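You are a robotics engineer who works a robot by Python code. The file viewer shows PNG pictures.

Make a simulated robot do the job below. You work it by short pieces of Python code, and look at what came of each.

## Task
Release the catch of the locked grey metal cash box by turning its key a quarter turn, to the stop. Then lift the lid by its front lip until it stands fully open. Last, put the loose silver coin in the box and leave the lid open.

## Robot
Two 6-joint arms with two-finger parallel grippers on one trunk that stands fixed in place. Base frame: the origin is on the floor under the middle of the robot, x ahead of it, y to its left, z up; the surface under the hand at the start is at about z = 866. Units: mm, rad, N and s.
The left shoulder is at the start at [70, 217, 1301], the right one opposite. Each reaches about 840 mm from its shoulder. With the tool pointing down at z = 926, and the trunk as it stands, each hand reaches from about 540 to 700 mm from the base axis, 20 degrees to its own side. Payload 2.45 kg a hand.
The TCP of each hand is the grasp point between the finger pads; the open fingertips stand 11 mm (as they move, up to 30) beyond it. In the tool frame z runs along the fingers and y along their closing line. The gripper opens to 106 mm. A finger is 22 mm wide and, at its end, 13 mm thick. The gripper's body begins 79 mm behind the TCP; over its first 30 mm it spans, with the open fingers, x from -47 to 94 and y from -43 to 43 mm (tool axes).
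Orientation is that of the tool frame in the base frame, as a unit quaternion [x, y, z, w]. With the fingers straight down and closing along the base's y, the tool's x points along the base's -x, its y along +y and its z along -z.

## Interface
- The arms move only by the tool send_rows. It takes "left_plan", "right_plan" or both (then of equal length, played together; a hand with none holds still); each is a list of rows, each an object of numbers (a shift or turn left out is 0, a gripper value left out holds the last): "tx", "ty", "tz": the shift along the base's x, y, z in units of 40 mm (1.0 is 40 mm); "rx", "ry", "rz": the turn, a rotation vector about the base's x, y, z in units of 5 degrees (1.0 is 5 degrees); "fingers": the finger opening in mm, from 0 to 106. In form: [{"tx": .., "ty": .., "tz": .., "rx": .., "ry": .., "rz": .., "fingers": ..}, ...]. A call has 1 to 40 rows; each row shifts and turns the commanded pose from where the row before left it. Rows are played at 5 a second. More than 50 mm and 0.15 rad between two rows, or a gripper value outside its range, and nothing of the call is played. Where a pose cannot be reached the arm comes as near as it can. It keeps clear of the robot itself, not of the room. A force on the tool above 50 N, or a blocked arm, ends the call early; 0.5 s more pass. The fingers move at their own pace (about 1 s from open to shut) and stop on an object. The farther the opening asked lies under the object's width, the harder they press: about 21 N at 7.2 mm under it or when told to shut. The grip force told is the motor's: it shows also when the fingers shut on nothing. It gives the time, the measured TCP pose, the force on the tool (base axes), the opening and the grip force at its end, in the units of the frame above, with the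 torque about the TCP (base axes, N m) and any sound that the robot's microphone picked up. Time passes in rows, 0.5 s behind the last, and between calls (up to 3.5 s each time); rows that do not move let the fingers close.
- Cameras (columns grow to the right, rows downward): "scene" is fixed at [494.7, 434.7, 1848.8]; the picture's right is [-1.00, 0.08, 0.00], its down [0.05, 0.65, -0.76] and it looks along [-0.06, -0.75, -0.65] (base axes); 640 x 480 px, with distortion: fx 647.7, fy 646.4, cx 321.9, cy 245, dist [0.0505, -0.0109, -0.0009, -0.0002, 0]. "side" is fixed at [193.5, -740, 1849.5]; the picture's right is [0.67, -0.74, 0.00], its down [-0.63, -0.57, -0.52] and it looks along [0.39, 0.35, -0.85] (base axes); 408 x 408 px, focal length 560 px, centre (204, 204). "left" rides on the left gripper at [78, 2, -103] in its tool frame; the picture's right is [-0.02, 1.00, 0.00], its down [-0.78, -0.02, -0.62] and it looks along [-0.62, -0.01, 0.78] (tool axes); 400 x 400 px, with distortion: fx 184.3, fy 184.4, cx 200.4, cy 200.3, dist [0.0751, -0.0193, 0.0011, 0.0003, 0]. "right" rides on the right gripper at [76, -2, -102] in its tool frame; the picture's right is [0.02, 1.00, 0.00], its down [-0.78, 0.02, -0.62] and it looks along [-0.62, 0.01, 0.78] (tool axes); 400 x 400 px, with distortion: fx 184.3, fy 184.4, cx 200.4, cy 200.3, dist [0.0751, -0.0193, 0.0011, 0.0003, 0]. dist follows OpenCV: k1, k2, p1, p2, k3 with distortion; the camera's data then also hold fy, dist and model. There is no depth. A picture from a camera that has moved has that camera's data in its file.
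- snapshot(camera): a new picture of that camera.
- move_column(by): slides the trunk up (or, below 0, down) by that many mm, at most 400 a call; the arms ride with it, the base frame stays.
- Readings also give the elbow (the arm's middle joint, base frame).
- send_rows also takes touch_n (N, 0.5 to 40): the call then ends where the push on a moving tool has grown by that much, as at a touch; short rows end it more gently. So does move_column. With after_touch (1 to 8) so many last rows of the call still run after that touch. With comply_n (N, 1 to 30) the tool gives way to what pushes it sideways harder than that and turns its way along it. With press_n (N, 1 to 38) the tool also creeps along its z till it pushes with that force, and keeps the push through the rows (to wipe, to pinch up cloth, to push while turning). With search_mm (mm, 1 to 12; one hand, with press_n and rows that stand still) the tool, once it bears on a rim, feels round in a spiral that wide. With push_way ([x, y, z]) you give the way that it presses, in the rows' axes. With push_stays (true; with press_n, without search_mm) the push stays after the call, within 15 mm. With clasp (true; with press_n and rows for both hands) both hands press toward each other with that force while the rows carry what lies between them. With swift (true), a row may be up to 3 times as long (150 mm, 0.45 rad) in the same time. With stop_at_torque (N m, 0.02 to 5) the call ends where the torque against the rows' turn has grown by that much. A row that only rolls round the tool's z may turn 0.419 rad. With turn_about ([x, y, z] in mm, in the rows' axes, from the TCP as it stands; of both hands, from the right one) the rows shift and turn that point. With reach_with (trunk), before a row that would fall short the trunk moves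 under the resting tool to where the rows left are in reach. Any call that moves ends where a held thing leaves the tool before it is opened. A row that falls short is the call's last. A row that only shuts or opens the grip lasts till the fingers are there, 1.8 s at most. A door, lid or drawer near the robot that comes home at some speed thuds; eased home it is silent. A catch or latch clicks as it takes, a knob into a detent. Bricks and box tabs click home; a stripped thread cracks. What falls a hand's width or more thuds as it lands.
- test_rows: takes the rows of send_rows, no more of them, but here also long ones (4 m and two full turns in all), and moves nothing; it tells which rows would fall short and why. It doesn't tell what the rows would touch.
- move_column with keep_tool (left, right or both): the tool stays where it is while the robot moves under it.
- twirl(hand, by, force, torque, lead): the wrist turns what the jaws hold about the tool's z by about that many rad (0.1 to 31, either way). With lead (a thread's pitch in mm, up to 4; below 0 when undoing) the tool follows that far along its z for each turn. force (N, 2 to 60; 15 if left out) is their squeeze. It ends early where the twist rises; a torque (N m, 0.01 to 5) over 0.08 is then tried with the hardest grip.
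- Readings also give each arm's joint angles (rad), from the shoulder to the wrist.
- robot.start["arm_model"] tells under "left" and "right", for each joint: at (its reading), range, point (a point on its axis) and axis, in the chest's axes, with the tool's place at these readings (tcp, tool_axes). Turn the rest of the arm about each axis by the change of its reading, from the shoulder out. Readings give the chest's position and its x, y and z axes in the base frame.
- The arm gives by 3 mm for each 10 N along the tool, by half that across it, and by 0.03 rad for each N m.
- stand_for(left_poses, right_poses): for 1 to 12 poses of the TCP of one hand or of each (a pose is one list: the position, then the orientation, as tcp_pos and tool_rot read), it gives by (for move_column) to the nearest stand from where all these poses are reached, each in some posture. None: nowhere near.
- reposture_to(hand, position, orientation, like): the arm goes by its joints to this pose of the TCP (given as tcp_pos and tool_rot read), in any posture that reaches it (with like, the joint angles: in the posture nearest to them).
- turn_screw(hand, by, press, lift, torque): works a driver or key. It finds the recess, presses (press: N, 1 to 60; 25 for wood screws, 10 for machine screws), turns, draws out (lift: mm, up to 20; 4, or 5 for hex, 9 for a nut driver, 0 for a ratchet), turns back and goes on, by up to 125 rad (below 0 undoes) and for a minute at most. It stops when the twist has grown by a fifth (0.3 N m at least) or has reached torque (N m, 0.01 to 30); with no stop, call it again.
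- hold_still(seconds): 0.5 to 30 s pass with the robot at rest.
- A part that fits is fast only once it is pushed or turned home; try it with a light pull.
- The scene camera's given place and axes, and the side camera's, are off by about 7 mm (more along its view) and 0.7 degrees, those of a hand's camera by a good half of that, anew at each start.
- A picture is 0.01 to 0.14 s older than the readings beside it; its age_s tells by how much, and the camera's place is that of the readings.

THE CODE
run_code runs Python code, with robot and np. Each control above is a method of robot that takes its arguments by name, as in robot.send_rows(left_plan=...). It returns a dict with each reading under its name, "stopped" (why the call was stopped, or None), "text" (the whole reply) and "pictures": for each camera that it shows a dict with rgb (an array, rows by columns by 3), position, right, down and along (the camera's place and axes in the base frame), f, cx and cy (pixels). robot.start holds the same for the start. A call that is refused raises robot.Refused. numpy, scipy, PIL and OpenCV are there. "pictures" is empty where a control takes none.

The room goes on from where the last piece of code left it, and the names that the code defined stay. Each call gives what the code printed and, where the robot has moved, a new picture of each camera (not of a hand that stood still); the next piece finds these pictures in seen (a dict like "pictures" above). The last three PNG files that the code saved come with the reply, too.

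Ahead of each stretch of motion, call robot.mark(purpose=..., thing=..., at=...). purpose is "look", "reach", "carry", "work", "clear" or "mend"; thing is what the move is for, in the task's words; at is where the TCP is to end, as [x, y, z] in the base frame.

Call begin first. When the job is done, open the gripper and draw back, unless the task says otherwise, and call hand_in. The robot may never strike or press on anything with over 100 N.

Request:
begin()

```text
The code runs in /workdir/runs/start0.
clock: 0.0
left_tcp_pos: [401.8, 337.3, 1188.8]
left_tool_rot: [0.0, 1.0, 0.001, 0.0]
left_contact_force: [0.3, 0.1, 0.3]
left_torque: [0.01, -0.04, -0.01]
left_grip_width: 106.3
left_grasp_force: 0.0
left_joint angles: [-0.033, 2.337, 0.0, 2.077, 2.255, -1.196, 0.386]
left_elbow: [104.8, 431.1, 1505.2]
right_tcp_pos: [357.2, -460.1, 1291.9]
right_tool_rot: [-0.001, 1.0, 0.0, -0.001]
right_contact_force: [0.3, 0.0, -0.2]
right_torque: [0.0, 0.01, 0.01]
right_grip_width: 106.0
right_grasp_force: 0.1
right_joint angles: [0.48, 1.792, 0.0, 1.81, 1.902, -1.983, 0.255]
right_elbow: [67.8, -503.8, 1374.9]
trunk travel left (down, up): [-774.0, 166.0]
chest position: [1.6, -1.0, 1300.6]
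chest axes: [[1.0, 0.0004, -0.0019], [-0.0004, 1.0, 0.0005], [0.0019, -0.0005, 1.0]]
at 0 s; pictures: scene, right, left, side
```

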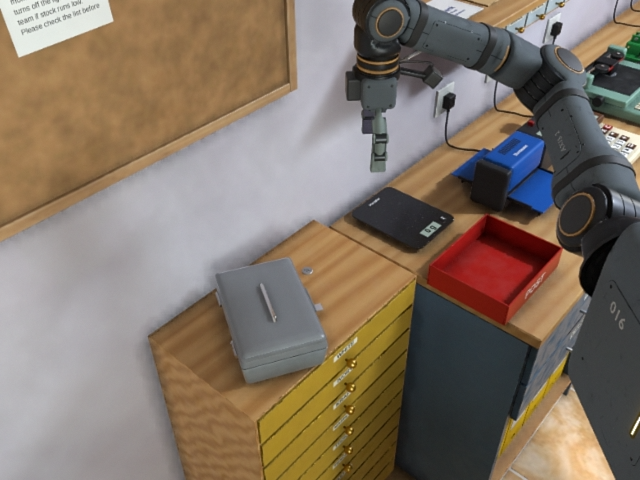

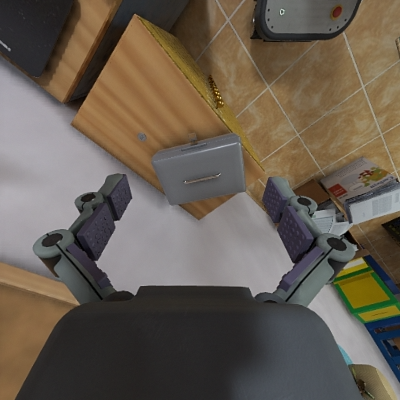

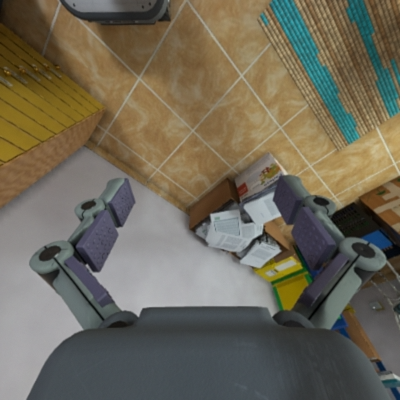

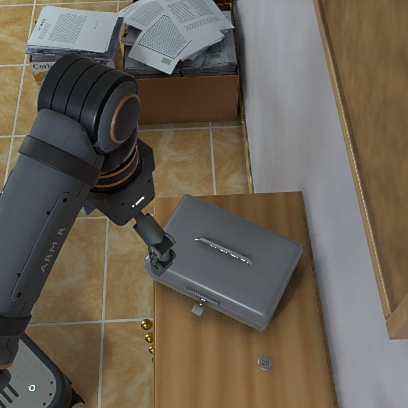

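```python
import cv2, json
from PIL import Image
S=robot.start
print(S.keys())
for k,v in S.items():
    if k not in('pictures','text'): print(k,v)
P=S['pictures']
for n,p in P.items():
    print(n,{k:(v if k!='rgb' else v.shape) for k,v in p.items()})
def crop(p,box,s,name):
    im=Image.fromarray(p['rgb']).crop(box)
    im=im.resize((im.width*s,im.height*s),Image.LANCZOS); im.save(name)
crop(P['scene'],(190,220,370,400),6,'a.png')
crop(P['side'],(130,180,330,390),5,'b.png')
crop(P['right'],(120,100,270,230),7,'c.png')
```

```text
dict_keys(['stopped', 'text', 'clock', 'left_tcp_pos', 'left_tool_rot', 'left_contact_force', 'left_torque', 'left_grip_width', 'left_grasp_force', 'left_joint angles', 'left_elbow', 'right_tcp_pos', 'right_tool_rot', 'right_contact_force', 'right_torque', 'right_grip_width', 'right_grasp_force', 'right_joint angles', 'right_elbow', 'trunk travel left (down, up)', 'chest position', 'chest axes', 'pictures', 'arm_model'])
stopped None
clock 0.0
left_tcp_pos [401.8, 337.3, 1188.8]
left_tool_rot [0.0, 1.0, 0.001, 0.0]
left_contact_force [0.3, 0.1, 0.3]
left_torque [0.01, -0.04, -0.01]
left_grip_width 106.3
left_grasp_force 0.0
left_joint angles [-0.033, 2.337, 0.0, 2.077, 2.255, -1.196, 0.386]
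left_elbow [104.8, 431.1, 1505.2]
right_tcp_pos [357.2, -460.1, 1291.9]
right_tool_rot [-0.001, 1.0, 0.0, -0.001]
right_contact_force [0.3, 0.0, -0.2]
right_torque [0.0, 0.01, 0.01]
right_grip_width 106.0
right_grasp_force 0.1
right_joint angles [0.48, 1.792, 0.0, 1.81, 1.902, -1.983, 0.255]
right_elbow [67.8, -503.8, 1374.9]
trunk travel left (down, up) [-774.0, 166.0]
chest position [1.6, -1.0, 1300.6]
chest axes [[1.0, 0.0004, -0.0019], [-0.0004, 1.0, 0.0005], [0.0019, -0.0005, 1.0]]
arm_model {'left': {'at': [-0.03316, 2.33647, 0.0, 2.07747, 2.25549, -1.19625, 0.38554], 'range': [[-1.15192, 2.96706], [-0.40143, 2.56563], [0.0, 0.0], [0.03491, 2.51327], [-2.86234, 2.86234], [-2.00713, 0.95993], [-3.00197, 3.00197]], 'point': [[67.5, 148.3, 0.5], [67.5, 217.3, 0.5], [69.5, 281.7, 62.3], [103.5, 431.9, 205.6], [207.5, 414.5, 185.6], [396.8, 337.7, 106.0], [397.0, 337.8, 51.0]], 'axis': [[0.0, -1.0, 0.0005], [0.9995, 0.0, -0.0312], [0.0, 0.0, 0.0], [-0.0225, 0.6927, -0.7208], [-0.8635, 0.3499, 0.3632], [-0.3761, -0.9266, -0.0014], [-0.0031, -0.0003, 1.0]], 'slides': [False, False, False, False, False, False, False], 'tcp': [397.5, 337.8, -111.0], 'tool_axes': [[-1.0, 0.0, -0.0031], [0.0, 1.0, 0.0003], [0.0031, 0.0003, -1.0]]}, 'right': {'at': [0.47909, 1.79263, 0.0, 1.81078, 1.90311, -1.98322, 0.25412], 'range': [[-1.15192, 2.96706], [-0.40143, 2.56563], [0.0, 0.0], [0.03491, 2.51327], [-2.86234, 2.86234], [-2.00713, 0.95993], [-3.00197, 3.00197]], 'point': [[67.5, -147.0, 0.6], [67.5, -216.1, 0.7], [58.5, -303.2, 18.1], [63.5, -506.3, 72.5], [158.1, -510.4, 123.0], [352.2, -459.6, 211.3], [352.3, -459.6, 156.3]], 'axis': [[0.0, -1.0, 0.0005], [-0.8865, -0.0002, -0.4627], [0.0, 0.0, 0.0], [-0.4513, 0.2204, 0.8647], [0.8853, 0.232, 0.403], [0.2529, -0.9675, 0.0014], [0.0026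, -0.0008, -1.0]], 'slides': [False, False, False, False, False, False, False], 'tcp': [352.8, -459.7, -5.7], 'tool_axes': [[-1.0, -0.0016, -0.0026], [-0.0016, 1.0, -0.0008], [0.0026, -0.0008, -1.0]]}}
scene {'position': array([ 494.7,  434.7, 1848.8]), 'right': array([-0.9972,  0.0754,  0.    ]), 'down': array([ 0.0493,  0.6526, -0.7561]), 'along': array([-0.057 , -0.7539, -0.6545]), 'f': 647.7, 'cx': 321.9, 'cy': 245.0, 'fy': 646.4, 'dist': array([ 0.0505, -0.0109, -0.0009, -0.0002,  0.    ]), 'model': 'radial', 'age_s': 0.019, 'rgb': (480, 640, 3)}
right {'position': array([ 281.2, -462.9, 1394.6]), 'right': array([-2.400e-02,  9.997e-01, -1.000e-04]), 'down': array([0.7832, 0.0189, 0.6215]), 'along': array([ 0.6213,  0.0148, -0.7834]), 'f': 184.3, 'cx': 200.4, 'cy': 200.3, 'fy': 184.4, 'dist': array([ 0.0751, -0.0193,  0.0011,  0.0003,  0.    ]), 'model': 'radial', 'age_s': 0.024, 'rgb': (400, 400, 3)}
left {'position': array([ 323.3,  338.6, 1291.6]), 'right': array([ 2.090e-02,  9.998e-01, -3.000e-04]), 'down': array([ 0.7837, -0.0162,  0.621 ]), 'along': array([ 0.6208, -0.0133, -0.7838]), 'f': 184.3, 'cx': 200.4, 'cy': 200.3, 'fy': 184.4, 'dist': array([ 0.0751, -0.0193,  0.0011,  0.0003,  0.    ]), 'model': 'radial', 'age_s': 0.019, 'rgb': (400, 400, 3)}
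side {'position': array([ 193.5, -740. , 1849.5]), 'right': array([ 0.6692, -0.743 ,  0.    ]), 'down': array([-0.6349, -0.5718, -0.5196]), 'along': array([ 0.3861,  0.3477, -0.8544]), 'f': 560.5, 'cx': 204.0, 'cy': 204.0, 'age_s': 0.03, 'rgb': (408, 408, 3)}
at 0 s; pictures: a.png, b.png, c.png
```

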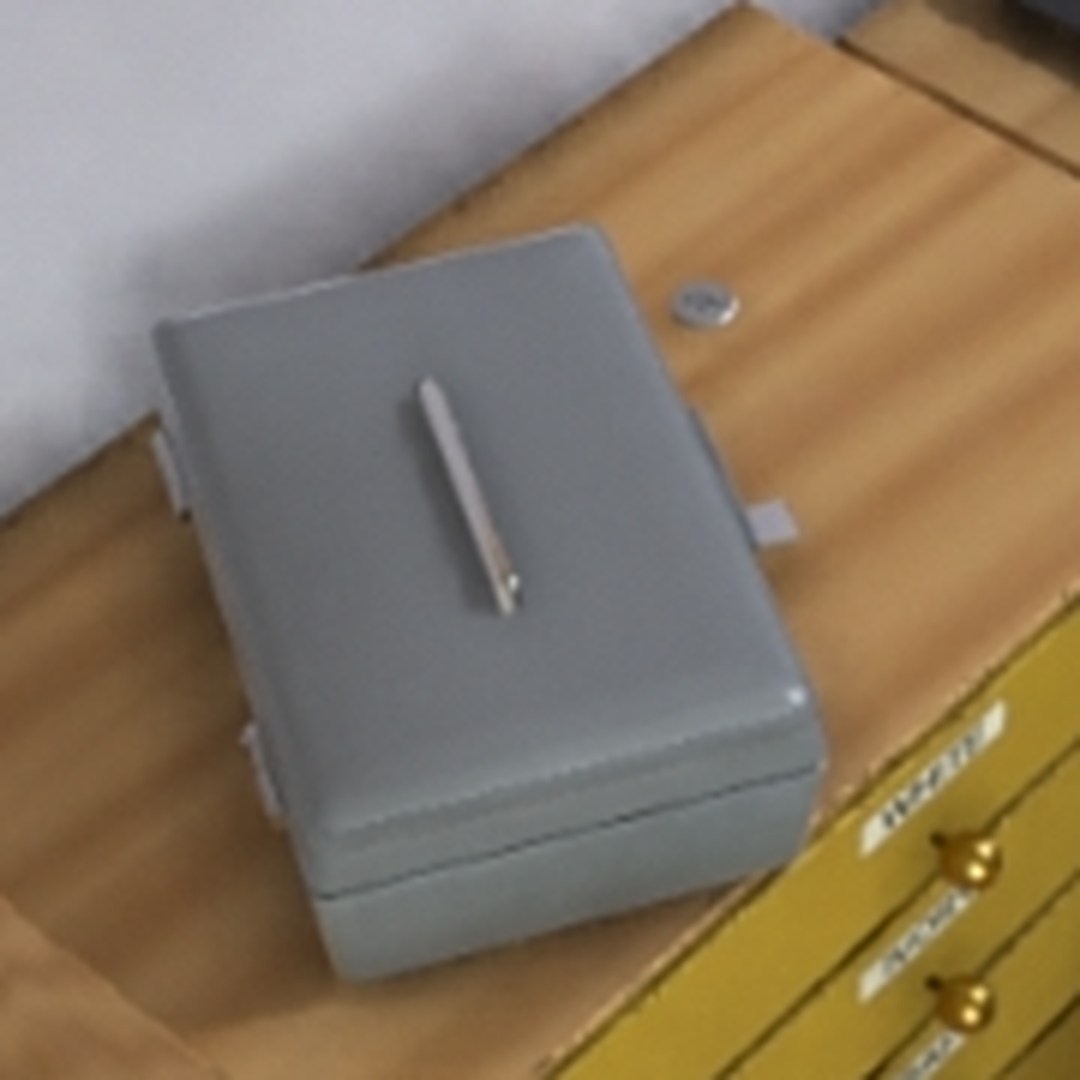

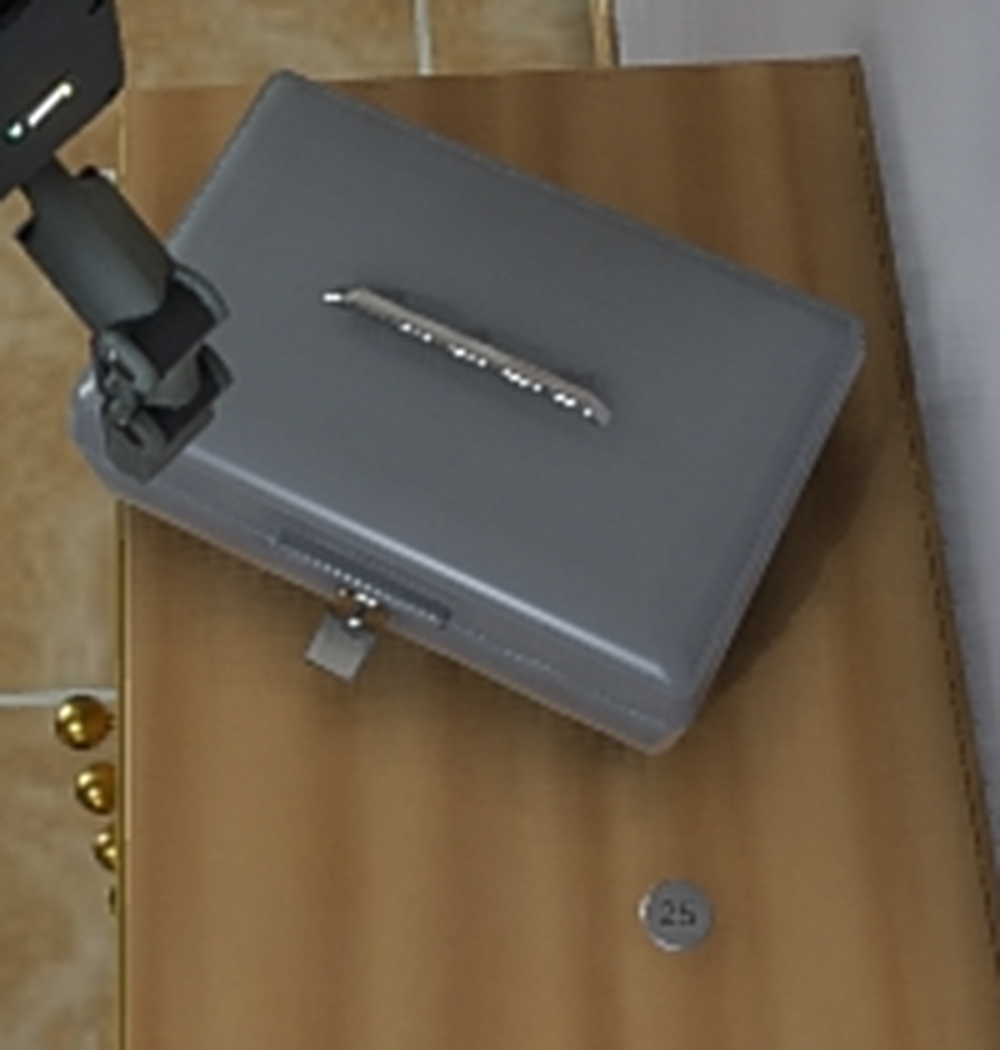

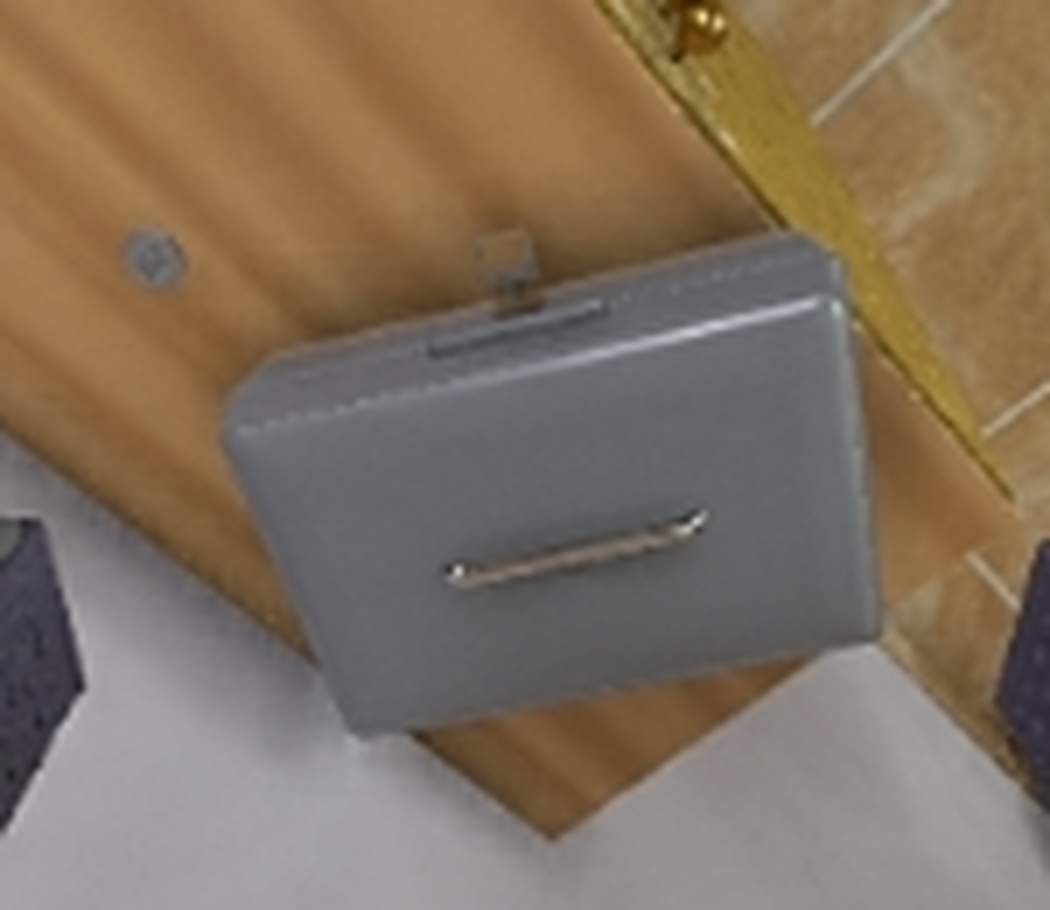

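```python
from scipy.spatial.transform import Rotation as R
np.set_printoptions(precision=2,suppress=True)
def K(p): return np.array([[p['f'],0,p['cx']],[0,p.get('fy',p['f']),p['cy']],[0,0,1.]])
def D(p): return np.array(p.get('dist',np.zeros(5)),float)
def Rm(p): return np.array([p['right'],p['down'],p['along']],float)
def ray(p,uv):
    x=cv2.undistortPoints(np.array([[uv]],float),K(p),D(p))[0,0]
    d=Rm(p).T@np.array([x[0],x[1],1]); return np.array(p['position'],float),d/np.linalg.norm(d)
def proj(p,X):
    X=np.atleast_2d(np.array(X,float)); c=(X-p['position'])@Rm(p).T
    return cv2.projectPoints(c,np.zeros(3),np.zeros(3),K(p),D(p))[0][:,0]
def onz(p,uv,z):
    o,d=ray(p,uv); return o+d*(z-o[2])/d[2]
def tri(obs):
    A=np.zeros((3,3));b=np.zeros(3);rs=[]
    for p,uv in obs:
        o,d=ray(p,uv);M=np.eye(3)-np.outer(d,d);A+=M;b+=M@o;rs.append((o,M))
    X=np.linalg.solve(A,b);return X,np.array([np.linalg.norm(M@(X-o)) for o,M in rs])
sc=lambda x,y:(P['scene'],(190+x/6-.5,220+y/6-.5))
sd=lambda x,y:(P['side'],(130+x/5-.5,180+y/5-.5))
rt=lambda x,y:(P['right'],(120+x/7-.5,100+y/7-.5))
pts={'coin':[sc(705,302),sd(677,914),rt(154,258)],
'key':[sc(772,523),sd(340,648),rt(506,256)],
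'handleR':[sc(428,380),sd(606,416),rt(452,574)],
'handleL':[sc(508,608),sd(332,296),rt(702,520)],
'lidFR':[sc(595,230),sd(685,695),rt(232,432)],
'lidBR':[sc(158,328),sd(858,325),rt(355,735)],
'lidBL':[sc(320,840),sd(280,75),rt(875,635)],
'lidFL':[sc(800,700),rt(838,302)],
'lipR':[sc(694,408),sd(447,622),rt(430,350)],
'lipL':[sd(272,540),rt(606,305)],
'cabBL':[(P['scene'],(148.5,336)),sd(860,57),rt(553,840)],
'cabFL':[(P['scene'],(258,420)),rt(1020,515)],
'cabFR':[(P['scene'],(416,276)),(P['right'],(134,14))],
'cabBR':[(P['scene'],(313,220)),(P['right'],(71,123))],
}
for k,v in pts.items(): print(k,*tri(v))
for k,o in {'botFR':sd(660,752),'botFL':sd(115,495),'botFR2':rt(275,357),'botFL2':rt(790,230),'botBL':sc(345,980),'botFL3':sc(795,860),'coin1':sc(705,302),'coin2':sd(677,914),'coin3':rt(154,258)}.items(): print(k,onz(*o,866))
```

```text
coin [ 463.64 -629.12  860.89] [16.53  8.87 10.71]
key [ 448.16 -483.59  892.39] [15.87  8.48  9.55]
handleR [ 559.74 -507.28  946.31] [14.54 10.64  9.13]
handleL [ 533.37 -404.51  943.9 ] [12.8   7.11  8.24]
lidFR [ 502.95 -590.63  934.58] [15.91 10.18 10.96]
lidBR [ 652.1  -552.04  938.02] [15.55  9.64  8.52]
lidBL [ 592.08 -323.33  937.06] [14.04  7.38  8.05]
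lidFL [ 443.02 -359.01  943.51] [10.93 10.93]
lipR [ 472.71 -511.98  922.12] [16.17  8.64 10.54]
lipL [ 469.27 -444.15  901.26] [3.61 3.61]
cabBL [ 789.75 -461.38  863.53] [16.27 11.43  8.41]
cabFL [ 568.18 -242.38  867.32] [12.97 12.97]
cabFR [ 220.23 -595.34  852.03] [13.57 13.57]
cabBR [ 431.85 -788.51  877.99] [10.74 10.74]
botFR [ 509.62 -595.14  866.  ]
botFL [ 449.34 -377.93  866.  ]
botFR2 [ 513.11 -582.09  866.  ]
botFL2 [ 454.75 -369.05  866.  ]
botBL [ 577.26 -317.17  866.  ]
botFL3 [ 434.92 -353.19  866.  ]
coin1 [ 448.45 -615.7   866.  ]
coin2 [ 468.07 -636.38  866.  ]
coin3 [ 472.77 -625.67  866.  ]
at 0 s; pictures: none, as the robot has not moved
```

```python
from scipy.optimize import least_squares
AM=S['arm_model']['right']
CH=np.array(S['chest position']);CA=np.array(S['chest axes'])
def fk(q,dz=0,full=False,AM=AM):
    Rr=np.eye(3);t=np.zeros(3);ps=[]
    for i in range(7):
        a=np.array(AM['axis'][i]);p=np.array(AM['point'][i])
        ps.append(Rr@p+t)
        if np.linalg.norm(a)<.5: continue
        Ri=R.from_rotvec(a/np.linalg.norm(a)*(q[i]-AM['at'][i])).as_matrix()
        t=Rr@(p-Ri@p)+t;Rr=Rr@Ri
    W=lambda x:CH+[0,0,dz]+CA.T@x
    pos=W(Rr@np.array(AM['tcp'])+t);M=CA.T@Rr@np.array(AM['tool_axes']).T
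    return (pos,M,[W(p) for p in ps]) if full else (pos,M)
idx=[0,1,3,4,5,6];lo=np.array(AM['range'])[idx,0];hi=np.array(AM['range'])[idx,1]
def ik(pos,M,q0,dz=0):
    def f(x):
        q=np.zeros(7);q[idx]=x;p,m=fk(q,dz)
        return np.r_[p-pos,200*R.from_matrix(m@M.T).as_rotvec()]
    r=least_squares(f,np.clip(np.array(q0)[idx],lo+1e-4,hi-1e-4),bounds=(lo,hi))
    q=np.zeros(7);q[idx]=r.x;return q,np.linalg.norm(r.fun)
def allik(pos,M,dz=0,n=25):
    out=[];rng=np.random.default_rng(0)
    for i in range(n):
        q0=np.zeros(7);q0[idx]=rng.uniform(lo,hi);q,e=ik(pos,M,q0,dz)
        if e<1 and not any(np.abs(q-o).max()<.05 for o in out): out.append(q)
    return out
yaw=np.radians(14.7)
def tool(pitch,roll,yw=None):
    # roll 0: camera on top; roll>0 clockwise seen from behind
    yw=yaw if yw is None else yw
    a=np.array([np.cos(yw),np.sin(yw),0]);p=np.radians(pitch)
    z=a*np.cos(p)-np.array([0,0,1])*np.sin(p);x=a*np.sin(p)+np.array([0,0,1])*np.cos(p)
    M=np.c_[x,np.cross(z,x),z]
    return M@R.from_rotvec([0,0,np.radians(roll)]).as_matrix()
key=np.array([457,-482,899.])
for roll in(-90,0,90):
    M=tool(12,roll)
    for q in allik(key-22*M[:,2],M): print(roll,q,fk(q,0,True)[2][3],fk(q,0,True)[2][5])
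for roll in(-90,90):
    M=tool(75,roll)
    for q in allik(np.array([674,-429,1094])-25*M[:,2],M): print('lid',roll,q,fk(q,0,True)[2][3],fk(q,0,True)[2][5])
M=tool(90,180)
for q in allik(np.array([470,-627,897.]),M): print('coin',q)
for n,uv,z in[('tray a',(428,283),866),('tray a top',(430,265),925),('tray b',(505,324),866),('tray b top',(508,306),925),('tray c top',(488,214),925),('tray d top',(562,248),925),('scale',(415,252),866),('scale',(352,216),866),('cabFR',(416,276),866),('desk',(538,347),866)]:
    print(n,onz(P['scene'],uv,z)+[22,-12,0])
crop(P['scene'],(330,160,600,380),4,'a.png')
crop(P['scene'],(320,0,470,190),6,'b.png')
crop(P['right'],(0,0,400,400),3,'c.png')
```

```text
-90 [-0.67  1.07  0.    1.44  0.45  0.63  2.1 ] [   4.43 -478.58 1171.4 ] [ 230.87 -541.28  948.71]
-90 [-0.67  1.07  0.    1.44 -2.69 -0.63 -1.04] [   4.41 -478.52 1171.3 ] [ 230.83 -541.22  948.61]
0 [-0.67  1.07  0.    1.44 -2.69 -0.63  0.53] [   4.46 -478.6  1171.43] [ 230.86 -541.26  948.72]
0 [-0.67  1.07  0.    1.44  0.45  0.63 -2.61] [   4.48 -478.66 1171.54] [ 230.9  -541.32  948.82]
90 [-0.67  1.07  0.    1.44  0.45  0.63 -1.04] [   4.49 -478.61 1171.44] [ 230.92 -541.42  948.77]
90 [-0.67  1.07  0.    1.44 -2.69 -0.63  2.1 ] [   4.47 -478.55 1171.33] [ 230.88 -541.37  948.67]
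lid -90 [ 1.15  0.44  0.    0.84  0.34 -1.79  1.04] [ 326.63 -343.56 1216.84] [ 613.38 -444.88 1327.75]
lid 90 [ 1.15  0.44  0.    0.84  0.34 -1.79 -2.1 ] [ 326.7  -343.56 1217.05] [ 613.48 -445.02 1327.76]
coin [ 0.63  0.81  0.    0.69  0.63 -1.52 -0.85]
tray a [ 211.22 -566.18  866.  ]
tray a top [ 214.58 -560.06  925.  ]
tray b [  80.04 -437.19  866.  ]
tray b top [  86.76 -431.5   925.  ]
tray c top [  47.27 -721.25  925.  ]
tray d top [ -78.6  -592.29  925.  ]
scale [ 220.58 -668.81  866.  ]
scale [ 349.56 -812.02  866.  ]
cabFR [ 233.03 -589.89  866.  ]
desk [  33.73 -373.63  866.  ]
at 0 s; pictures: a.png, b.png, c.png
```

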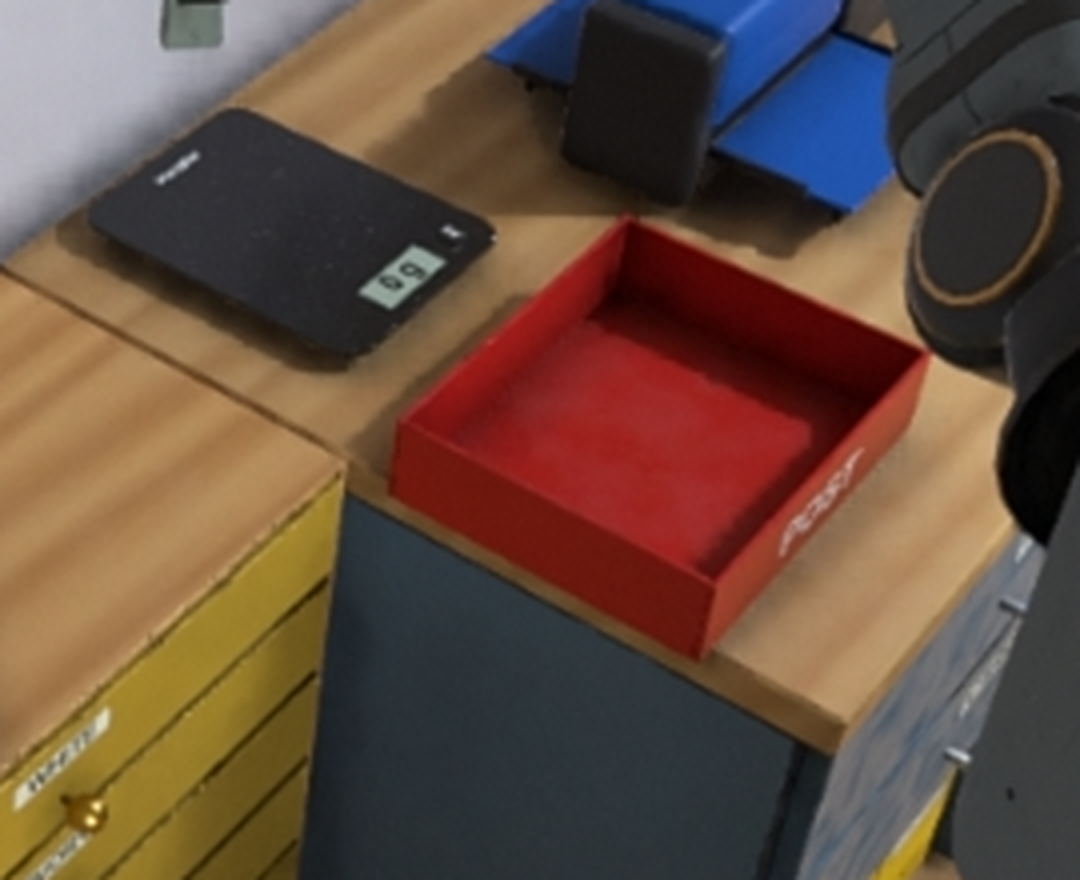

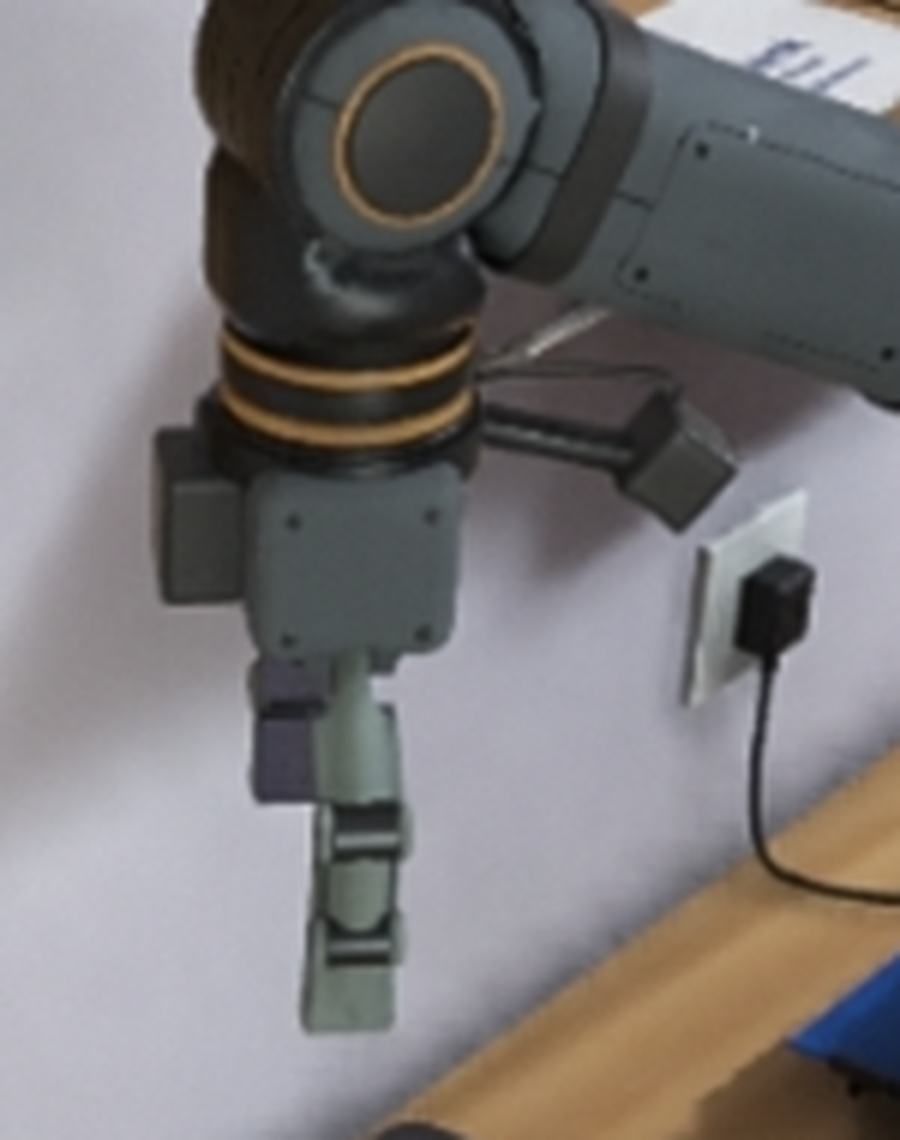

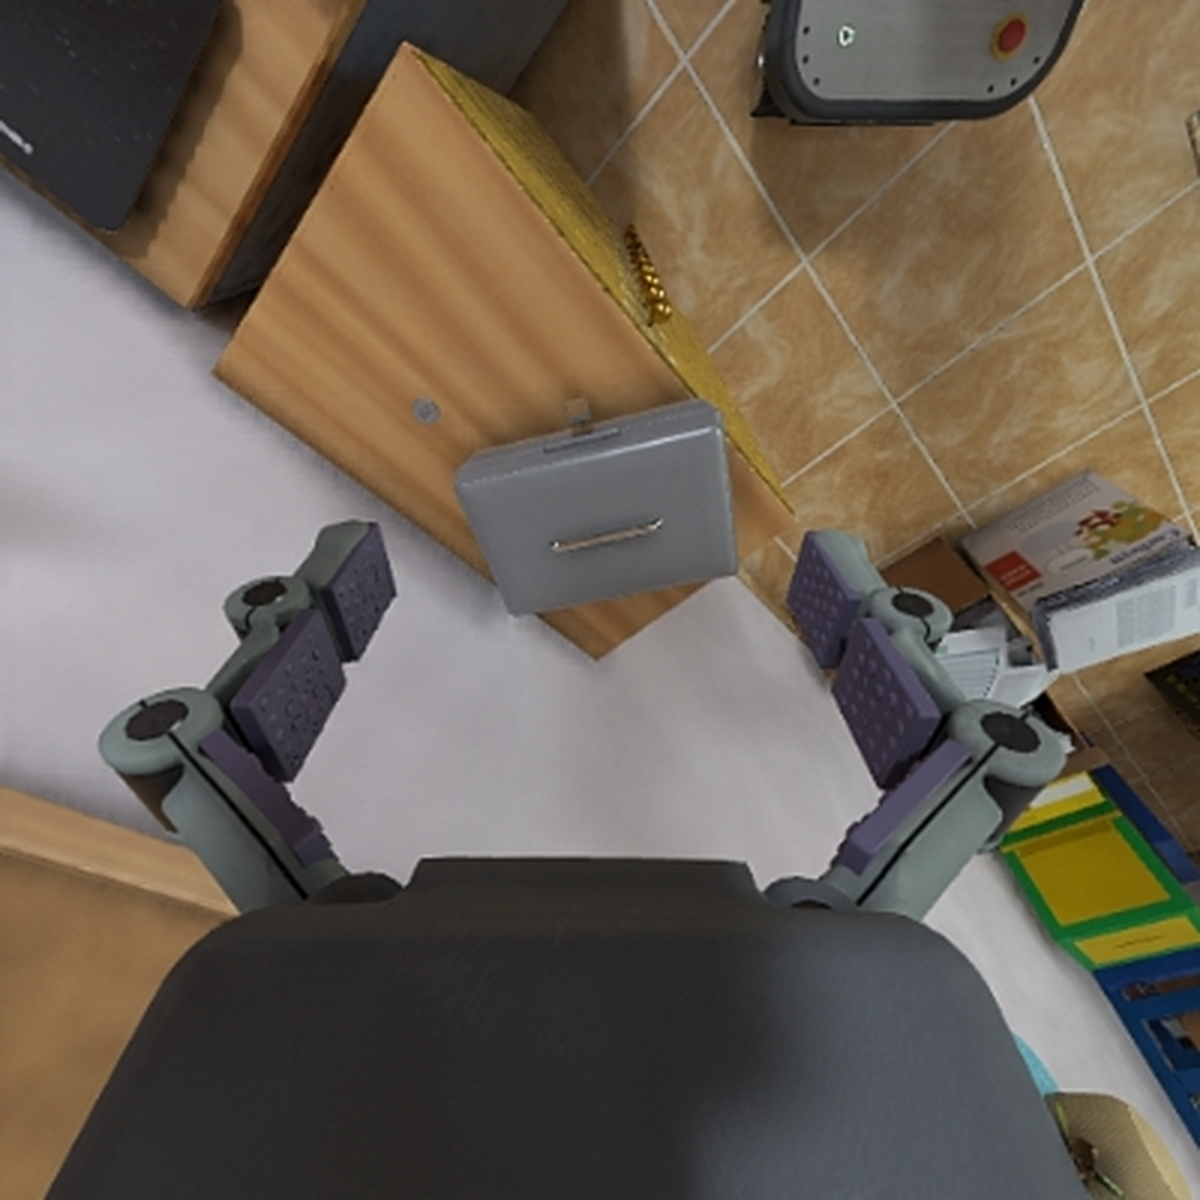

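```python
print(tri([(P['scene'],(352,213)),(P['right'],(36,76))]))
for z in (720,750,780):
    print(z,onz(P['right'],(64,102),z),onz(P['right'],(116,0),z),onz(P['scene'],(538,347),z)+[22,-12,0],onz(P['scene'],(430,265),z+62)+[22,-12,0],onz(P['scene'],(508,306),z+62)+[22,-12,0])
tcp=np.array(S['right_tcp_pos'])
for c in('scene','side'):
    print(c,proj(P[c],[tcp+[0,53,-11],tcp+[0,-53,-11],tcp+[0,0,217],P['right']['position']]))
crop(P['side'],(30,40,200,300),4,'a.png')
```

```text
(array([ 334.4 , -837.17,  855.84]), array([13.32, 13.32]))
720 [ 427.01 -893.88  720.  ] [ 199.87 -670.18  720.  ] [ -38.02 -491.93  720.  ] [ 167.82 -712.19  782.  ] [  20.21 -563.72  782.  ]
750 [ 420.53 -874.72  750.  ] [ 203.49 -660.96  750.  ] [ -23.27 -467.62  750.  ] [ 177.63 -680.28  812.  ] [  34.17 -535.98  812.  ]
780 [ 414.04 -855.55  780.  ] [ 207.1  -651.74  780.  ] [  -8.53 -443.31  780.  ] [ 187.44 -648.36  842.  ] [  48.14 -508.25  842.  ]
scene [[368.99 164.1 ]
 [360.84 128.98]
 [372.11   4.72]
 [417.72  78.41]]
side [[ 87.82 204.98]
 [151.3  259.14]
 [ 81.83  96.  ]
 [ 45.   228.02]]
at 0 s; pictures: a.png
```

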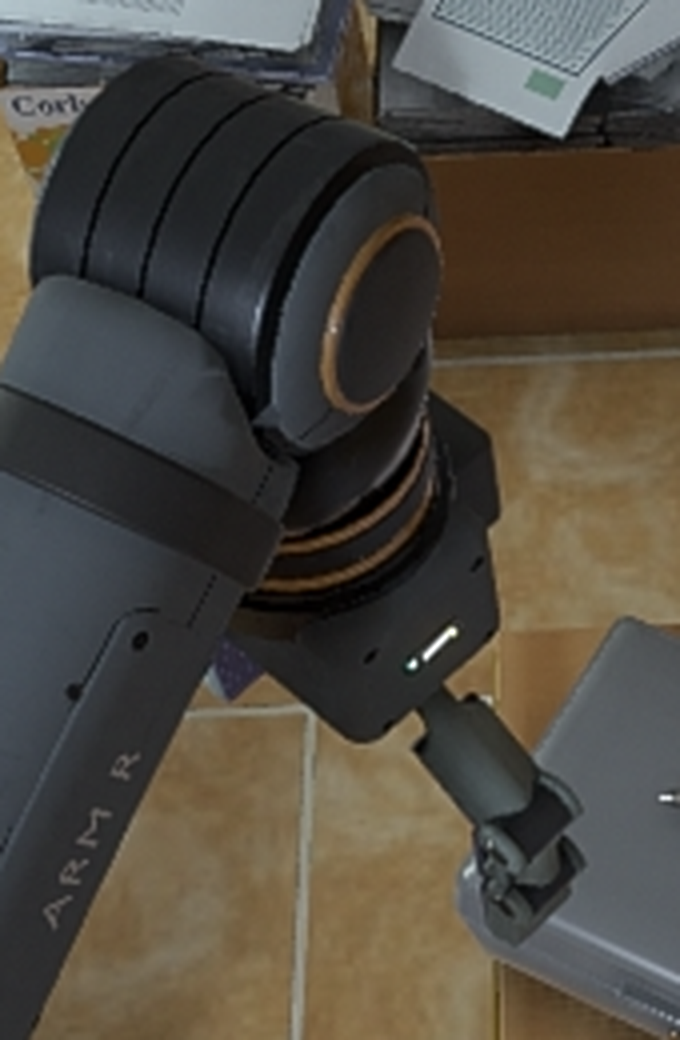

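```python
def adj(p,e):
    q=dict(p);M=Rm(p);u,_,vt=np.linalg.svd(M);M=u@vt
    q['position']=np.array(p['position'])+M.T@e[:3]
    M2=R.from_rotvec(e[3:]).as_matrix()@M
    q['right'],q['down'],q['along']=M2;return q
def cname(p): return {640:'scene',408:'side',400:'right'}[p['rgb'].shape[1]]
E={c:np.zeros(6) for c in('scene','side','right')}
def bundle(pts,known=[],zfix={},verbose=True):
    names=list(pts);X0=np.array([tri(pts[k])[0] for k in names])
    sig={'scene':np.r_[7,7,10,[.012]*3],'side':np.r_[7,7,10,[.012]*3],'right':np.r_[3,3,4,[.006]*3]}
    cs=list(sig)
    def f(x):
        e={c:x[6*i:6*i+6]*sig[c] for i,c in enumerate(cs)};X=x[18:].reshape(-1,3);r=list(x[:18]);cache={}
        def A(p):
            if id(p) not in cache: cache[id(p)]=adj(p,e[cname(p)])
            return cache[id(p)]
        for k,Xi in zip(names,X):
            for p,uv in pts[k]: r+=list((proj(A(p),Xi)[0]-uv)/.6)
            if k in zfix: r.append((Xi[2]-zfix[k])/2)
        for Xi,(p,uv),s in known: r+=list((proj(A(p),Xi)[0]-uv)/s)
        return np.array(r)
    s=least_squares(f,np.r_[np.zeros(18),X0.ravel()],loss='soft_l1',f_scale=1.5)
    for i,c in enumerate(cs): E[c]=s.x[6*i:6*i+6]*sig[c];print(c,E[c][:3],np.degrees(E[c][3:]))
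    out=dict(zip(names,s.x[18:].reshape(-1,3)))
    if verbose:
        for k in names: print(k,out[k],[np.round(np.linalg.norm(proj(adj(p,E[cname(p)]),out[k])[0]-uv),1).item() for p,uv in pts[k]])
    return out
known=[(tcp+[0,64,-11],(P['scene'],(377.6,171.3)),1.5),(tcp+[0,-53,-11],(P['scene'],(368.7,133)),1.5),(tcp+[0,-60,-11],(P['side'],(160,268)),4)]
X=bundle(pts,known,{'cabBL':866,'cabFL':866,'cabFR':866,'cabBR':866,'coin':869})
C=lambda p:adj(p,E[cname(p)])
for z in (800,820,840,860):
    a,b=onz(C(P['right']),(64,102),z),onz(C(P['right']),(116,0),z);c=onz(C(P['scene']),(538,341),z);d=(b-a)/np.linalg.norm(b-a)
    print(z,a,b,c,np.cross(d,c-a)[2],onz(C(P['scene']),(430,265),z+62),onz(C(P['scene']),(508,306),z+62))
print(tri([(C(P['scene']),(352,213)),(C(P['right']),(36,76))]))
```

```text
scene [-1.79  0.35  1.8 ] [-0.37  0.63 -0.11]
side [-1.67 -3.74 10.73] [ 0.02  0.34 -0.25]
right [ 0.07 -1.26 -6.03] [-0.27  0.04  0.05]
coin [ 465.32 -625.83  869.78] [0.2, 0.2, 0.1]
key [ 449.99 -481.81  900.43] [0.3, 0.4, 0.4]
handleR [ 561.9  -506.52  951.09] [0.2, 0.3, 1.2]
handleL [ 535.06 -403.26  949.12] [0.9, 0.6, 0.2]
lidFR [ 504.75 -588.98  941.  ] [0.2, 0.4, 1.0]
lidBR [ 654.2  -549.68  942.05] [0.1, 0.2, 0.4]
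lidBL [ 593.75 -321.92  941.44] [0.0, 0.2, 0.4]
lidFL [ 447.85 -362.64  944.91] [0.1, 0.1]
lipR [ 474.46 -510.2   928.94] [0.4, 0.1, 0.3]
lipL [ 456.86 -444.41  927.82] [0.0, 0.0]
cabBL [ 791.87 -459.76  866.33] [0.2, 0.3, 0.3]
cabFL [ 572.27 -245.63  866.54] [0.4, 1.1]
cabFR [ 226.56 -596.41  864.12] [0.8, 0.5]
cabBR [ 440.54 -808.93  865.6 ] [0.5, 0.6]
800 [ 403.06 -845.91  800.  ] [ 201.46 -647.74  800.  ] [  -9.94 -444.02  800.  ] 2.9057564972155205 [ 188.08 -629.48  862.  ] [  51.03 -490.67  862.  ]
820 [ 398.83 -833.11  820.  ] [ 203.96 -641.56  820.  ] [  -0.27 -427.26  820.  ] -9.660938765200626 [ 194.34 -607.9   882.  ] [  60.07 -471.91  882.  ]
840 [ 394.6  -820.31  840.  ] [ 206.47 -635.39  840.  ] [   9.4  -410.51  840.  ] -22.22763402761683 [ 200.59 -586.33  902.  ] [  69.11 -453.16  902.  ]
860 [ 390.37 -807.52  860.  ] [ 208.98 -629.21  860.  ] [  19.07 -393.75  860.  ] -34.79432929003326 [ 206.85 -564.75  922.  ] [  78.15 -434.4   922.  ]
(array([ 340.42, -859.37,  842.77]), array([0.25, 0.25]))
at 0 s; pictures: none, as the robot has not moved
```

```python
last=S
def cur(r=None):
    r=r or last
    return np.array(r['right_tcp_pos'],float),R.from_quat(r['right_tool_rot']).as_matrix()
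def rows(poses,start=None):
    p0,M0=start or cur();out=[]
    for ps in poses:
        p,M=ps[:2];d=(np.array(p)-p0)/40;w=np.degrees(R.from_matrix(M@M0.T).as_rotvec())/5
        r=dict(zip(('tx','ty','tz','rx','ry','rz'),map(float,np.r_[d,w])))
        if len(ps)>2 and ps[2] is not None: r['fingers']=float(ps[2])
        out.append(r);p0,M0=np.array(p),M
    return out
def stats(rs): return max(np.linalg.norm([r['tx'],r['ty'],r['tz']])*40 for r in rs),max(np.radians(np.linalg.norm([r['rx'],r['ry'],r['rz']])*5) for r in rs)
def ease(n,a=.2):
    t=(np.arange(n)+.5)/n;v=np.minimum(1,np.minimum(t,1-t)/a);return np.cumsum(v)/v.sum()
def track(poses,q=None,every=3):
    q=np.array(last['right_joint angles']) if q is None else q
    dz=last['chest position'][2]-CH[2]
    for i,ps in enumerate(poses):
        q2,e=ik(np.array(ps[0]),ps[1],q,dz)
        if i%every==0 or i==len(poses)-1 or e>1:
            f=fk(q2,dz,True)[2];print(i,q2,'dq',round(np.abs(q2-q).max(),2),'e',round(e,1),'tcp',np.round(ps[0]),'wr',np.round(f[5]),'el',np.round(f[3]))
        q=q2
    return q
def show(r):
    global last;last=r
    print({k:v for k,v in r.items() if k.startswith('right') or k in('stopped','clock','chest position')})
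    for l in r['text'].split('\n'):
        if not l.startswith(('left_','right_','chest','trunk','clock')): print(l)
a=np.array([np.cos(yaw),np.sin(yaw),0]);b=np.array([-a[1],a[0],0]);up=np.array([0,0,1.])
key=np.array([450,-481.8,899.5])
A_=key-110*a+55*up
p0,M0=cur()
path=[(p0+(A_-p0)*s,tool(90+(24-90)*s,180*(1-s),yaw*min(1,1.5*s)),106+(44-106)*s) for s in ease(32)]
track(path);print()
path2=[(p0+(A_-p0)*s,tool(90+(24-90)*s,-180*(1-s),yaw*min(1,1.5*s)),106+(44-106)*s) for s in ease(32)]
track(path2)
for pp in(path,path2):
    print(stats(rows(pp)));print(robot.test_rows(right_plan=rows(pp))['text'])
```

```text
-515. 1313.]
10 [ 0.37  1.57  0.    1.82  1.64 -1.88 -0.82] dq 0.15 e 83.7 tcp [ 353. -475. 1189.] wr [ 396. -465. 1426.] el [  97. -515. 1312.]
11 [ 0.33  1.57  0.    1.81  1.64 -1.83 -0.97] dq 0.15 e 93.8 tcp [ 353. -477. 1176.] wr [ 401. -468. 1413.] el [  97. -515. 1310.]
12 [ 0.28  1.57  0.    1.79  1.63 -1.78 -1.12] dq 0.16 e 103.6 tcp [ 352. -479. 1163.] wr [ 406. -473. 1399.] el [  98. -515. 1309.]
13 [ 0.24  1.57  0.    1.77  1.64 -1.73 -1.29] dq 0.16 e 112.9 tcp [ 351. -481. 1150.] wr [ 411. -480. 1384.] el [  98. -515. 1308.]
14 [ 0.19  1.57  0.    1.74  1.65 -1.67 -1.46] dq 0.17 e 121.8 tcp [ 351. -483. 1136.] wr [ 415. -489. 1368.] el [  98. -515. 1307.]
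15 [ 0.14  1.57  0.    1.7   1.67 -1.61 -1.65] dq 0.19 e 130.0 tcp [ 350. -485. 1123.] wr [ 419. -502. 1351.] el [  99. -515. 1305.]
16 [ 0.09  1.57  0.    1.64  1.72 -1.55 -1.86] dq 0.22 e 137.6 tcp [ 350. -487. 1110.] wr [ 421. -521. 1332.] el [  99. -515. 1304.]
17 [ 0.02  1.57  0.    1.55  1.81 -1.47 -2.13] dq 0.27 e 144.2 tcp [ 349. -489. 1097.] wr [ 421. -550. 1308.] el [  99. -515. 1302.]
18 [-0.07  1.57  0.    1.42  1.98 -1.4  -2.49] dq 0.36 e 149.2 tcp [ 349. -491. 1084.] wr [ 412. -593. 1276.] el [  99. -515. 1299.]
19 [-0.23  1.57  0.    1.24  2.28 -1.33 -2.98] dq 0.49 e 151.3 tcp [ 348. -493. 1071.] wr [ 385. -648. 1226.] el [  98. -515. 1294.]
20 [-0.22  1.54  0.    1.29  2.19 -1.28 -3.  ] dq 0.09 e 153.6 tcp [ 348. -495. 1057.] wr [ 390. -632. 1218.] el [  96. -514. 1286.]
21 [-0.22  1.53  0.    1.36  2.1  -1.21 -3.  ] dq 0.1 e 158.5 tcp [ 347. -497. 1044.] wr [ 396. -611. 1209.] el [  95. -514. 1282.]
22 [-0.26  1.52  0.    1.43  2.   -1.1  -3.  ] dq 0.1 e 164.7 tcp [ 347. -498. 1031.] wr [ 398. -587. 1196.] el [  94. -514. 1279.]
23 [-0.33  1.53  0.    1.52  1.9  -0.94 -3.  ] dq 0.16 e 171.0 tcp [ 346. -500. 1018.] wr [ 396. -560. 1174.] el [  93. -514. 1279.]
24 [-1.07  1.49  0.    1.35  0.76  0.96 -2.1 ] dq 1.9 e 116.0 tcp [ 346. -502. 1005.] wr [ 205. -611.  990.] el [  62. -514. 1263.]
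25 [-1.1   1.47  0.    1.39  0.86  0.96 -2.33] dq 0.24 e 102.1 tcp [ 345. -504.  992.] wr [ 191. -599.  979.] el [  57. -513. 1261.]
26 [-1.12  1.46  0.    1.42  0.91  0.96 -2.51] dq 0.17 e 89.8 tcp [ 345. -506.  980.] wr [ 182. -590.  974.] el [  53. -513. 1260.]
27 [-1.13  1.45  0.    1.43  0.94  0.96 -2.63] dq 0.13 e 79.7 tcp [ 344. -507.  971.] wr [ 176. -585.  970.] el [  49. -512. 1259.]
28 [-1.14  1.44  0.    1.44  0.96  0.96 -2.73] dq 0.09 e 71.7 tcp [ 344. -508.  964.] wr [ 171. -582.  967.] el [  47. -512. 1258.]
29 [-1.14  1.43  0.    1.45  0.97  0.96 -2.79] dq 0.06 e 66.0 tcp [ 344. -509.  959.] wr [ 168. -580.  966.] el [  45. -512. 1257.]
30 [-1.14  1.43  0.    1.45  0.97  0.96 -2.83] dq 0.04 e 62.6 tcp [ 344. -510.  956.] wr [ 167. -579.  965.] el [  44. -512. 1257.]
31 [-1.14  1.43  0.    1.45  0.97  0.96 -2.84] dq 0.01 e 61.5 tcp [ 344. -510.  954.] wr [ 166. -578.  965.] el [  43. -512. 1256.]

0 [ 0.47  1.79  0.    1.81  1.9  -1.97  0.27] dq 0.01 e 0.0 tcp [ 357. -460. 1291.] wr [ 356. -460. 1508.] el [  67. -508. 1372.]
1 [ 0.5   1.74  0.    1.82  1.86 -2.01  0.3 ] dq 0.05 e 1.3 tcp [ 357. -461. 1288.] wr [ 356. -460. 1505.] el [  71. -510. 1359.]
2 [ 0.5   1.72  0.    1.82  1.84 -2.01  0.35] dq 0.05 e 5.6 tcp [ 357. -461. 1283.] wr [ 357. -460. 1502.] el [  74. -511. 1354.]
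3 [ 0.5   1.7   0.    1.83  1.82 -2.01  0.41] dq 0.06 e 11.7 tcp [ 357. -463. 1275.] wr [ 360. -460. 1497.] el [  77. -512. 1349.]
4 [ 0.5   1.67  0.    1.83  1.79 -2.01  0.49] dq 0.08 e 19.5 tcp [ 356. -464. 1266.] wr [ 363. -459. 1490.] el [  81. -513. 1341.]
5 [ 0.5   1.64  0.    1.83  1.75 -2.01  0.59] dq 0.1 e 29.1 tcp [ 356. -466. 1255.] wr [ 368. -459. 1482.] el [  86. -514. 1333.]
6 [ 0.49  1.6   0.    1.83  1.71 -2.01  0.7 ] dq 0.11 e 40.4 tcp [ 355. -467. 1242.] wr [ 373. -459. 1472.] el [  91. -514. 1323.]
7 [ 0.48  1.57  0.    1.83  1.68 -2.    0.8 ] dq 0.11 e 51.6 tcp [ 355. -469. 1229.] wr [ 378. -459. 1462.] el [  96. -515. 1315.]
8 [ 0.44  1.57  0.    1.83  1.66 -1.96  0.9 ] dq 0.1 e 62.6 tcp [ 354. -471. 1215.] wr [ 384. -460. 1451.] el [  96. -515. 1314.]
9 [ 0.41  1.57  0.    1.82  1.65 -1.92  1.  ] dq 0.1 e 73.3 tcp [ 354. -473. 1202.] wr [ 390. -462. 1439.] el [  97. -515. 1313.]
10 [ 0.37  1.57  0.    1.82  1.64 -1.88  1.1 ] dq 0.1 e 83.8 tcp [ 353. -475. 1189.] wr [ 396. -465. 1426.] el [  97. -515. 1312.]
11 [ 0.33  1.57  0.    1.81  1.64 -1.83  1.19] dq 0.09 e 93.9 tcp [ 353. -477. 1176.] wr [ 401. -468. 1413.] el [  97. -515. 1310.]
12 [ 0.28  1.57  0.    1.79  1.63 -1.78  1.28] dq 0.09 e 103.6 tcp [ 352. -479. 1163.] wr [ 406. -473. 1399.] el [  98. -515. 1309.]
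13 [ 0.24  1.57  0.    1.77  1.64 -1.73  1.37] dq 0.08 e 112.9 tcp [ 351. -481. 1150.] wr [ 411. -480. 1384.] el [  98. -515. 1308.]
14 [ 0.19  1.57  0.    1.74  1.65 -1.67  1.44] dq 0.07 e 121.8 tcp [ 351. -483. 1136.] wr [ 415. -489. 1368.] el [  98. -515. 1307.]
15 [ 0.14  1.57  0.    1.7   1.67 -1.61  1.5 ] dq 0.06 e 130.1 tcp [ 350. -485. 1123.] wr [ 419. -502. 1351.] el [  99. -515. 1305.]
16 [ 0.09  1.57  0.    1.64  1.72 -1.55  1.52] dq 0.07 e 137.7 tcp [ 350. -487. 1110.] wr [ 421. -521. 1332.] el [  99. -515. 1304.]
17 [ 0.02  1.57  0.    1.55  1.81 -1.48  1.5 ] dq 0.09 e 144.3 tcp [ 349. -489. 1097.] wr [ 421. -549. 1308.] el [  99. -515. 1302.]
18 [-0.07  1.57  0.    1.42  1.97 -1.4   1.39] dq 0.17 e 149.3 tcp [ 349. -491. 1084.] wr [ 412. -593. 1276.] el [  99. -515. 1299.]
19 [-0.23  1.57  0.    1.24  2.28 -1.33  1.14] dq 0.31 e 151.4 tcp [ 348. -493. 1071.] wr [ 385. -648. 1226.] el [  98. -515. 1294.]
20 [-0.48  1.57  0.    1.1   2.7  -1.26  0.84] dq 0.42 e 150.5 tcp [ 348. -495. 1057.] wr [ 339. -687. 1161.] el [  96. -515. 1287.]
21 [-0.57  1.53  0.    1.08  2.86 -1.23  0.77] dq 0.16 e 146.3 tcp [ 347. -497. 1044.] wr [ 311. -693. 1123.] el [  88. -514. 1275.]
22 [-0.56  1.47  0.    1.08  2.86 -1.2   0.83] dq 0.06 e 141.5 tcp [ 347. -498. 1031.] wr [ 298. -691. 1101.] el [  78. -513. 1260.]
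23 [-0.54  1.41  0.    1.07  2.86 -1.18  0.89] dq 0.06 e 136.2 tcp [ 346. -500. 1018.] wr [ 284. -689. 1080.] el [  70. -511. 1244.]
24 [-0.53  1.35  0.    1.06  2.86 -1.17  0.95] dq 0.06 e 130.6 tcp [ 346. -502. 1005.] wr [ 271. -686. 1059.] el [  62. -507. 1229.]
25 [-0.51  1.29  0.    1.04  2.86 -1.17  1.01] dq 0.06 e 124.6 tcp [ 345. -504.  992.] wr [ 259. -683. 1039.] el [  54. -503. 1214.]
26 [-0.49  1.24  0.    1.02  2.86 -1.17  1.07] dq 0.05 e 119.2 tcp [ 345. -506.  980.] wr [ 248. -680. 1022.] el [  49. -498. 1201.]
27 [-0.48  1.19  0.    1.    2.86 -1.17  1.11] dq 0.04 e 114.7 tcp [ 344. -507.  971.] wr [ 239. -678. 1008.] el [  45. -494. 1190.]
28 [-0.46  1.16  0.    0.99  2.86 -1.18  1.15] dq 0.03 e 111.0 tcp [ 344. -508.  964.] wr [ 233. -676.  997.] el [  43. -490. 1182.]
29 [-0.45  1.14  0.    0.97  2.86 -1.19  1.17] dq 0.02 e 108.4 tcp [ 344. -509.  959.] wr [ 228. -675.  990.] el [  41. -487. 1176.]
30 [-0.45  1.13  0.    0.96  2.86 -1.19  1.19] dq 0.01 e 106.8 tcp [ 344. -510.  956.] wr [ 225. -674.  985.] el [  41. -486. 1173.]
31 [-0.44  1.12  0.    0.96  2.86 -1.2   1.19] dq 0.0 e 106.3 tcp [ 344. -510.  954.] wr [ 225. -673.  983.] el [  40. -485. 1172.]
(np.float64(13.318995918689351), np.float64(0.1446243482673154))
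right hand would fall short: row 3, 4, 5, 6, 7, 8, 9, 10, 11, 12, 13, 14, 15, 16, 17, 18, 19, 20, 21, 22, 23, 24, 25, 26, 27, 28, 29, 30 (row 3: joint 5 at its end (1 is at the shoulder); short by 7.0 mm and 0.052 rad; the last pose is in reach with the trunk moved by 100.0 mm; with reach_with the robot looks for a place from which the rows are in reach)
(np.float64(13.318995918689351), np.float64(0.13057059107349855))
right hand would fall short: row 3, 4, 5, 6, 7, 8, 9, 10, 11, 12, 13, 14, 15, 16, 17, 18, 19, 20, 21, 22, 23, 24, 25, 26, 27, 28, 29, 30 (row 3: joint 5 at its end (1 is at the shoulder); short by 7.0 mm and 0.052 rad; the last pose is in reach with the trunk moved by 100.0 mm; with reach_with the robot looks for a place from which the rows are in reach)
at 0 s; pictures: scene, side
```

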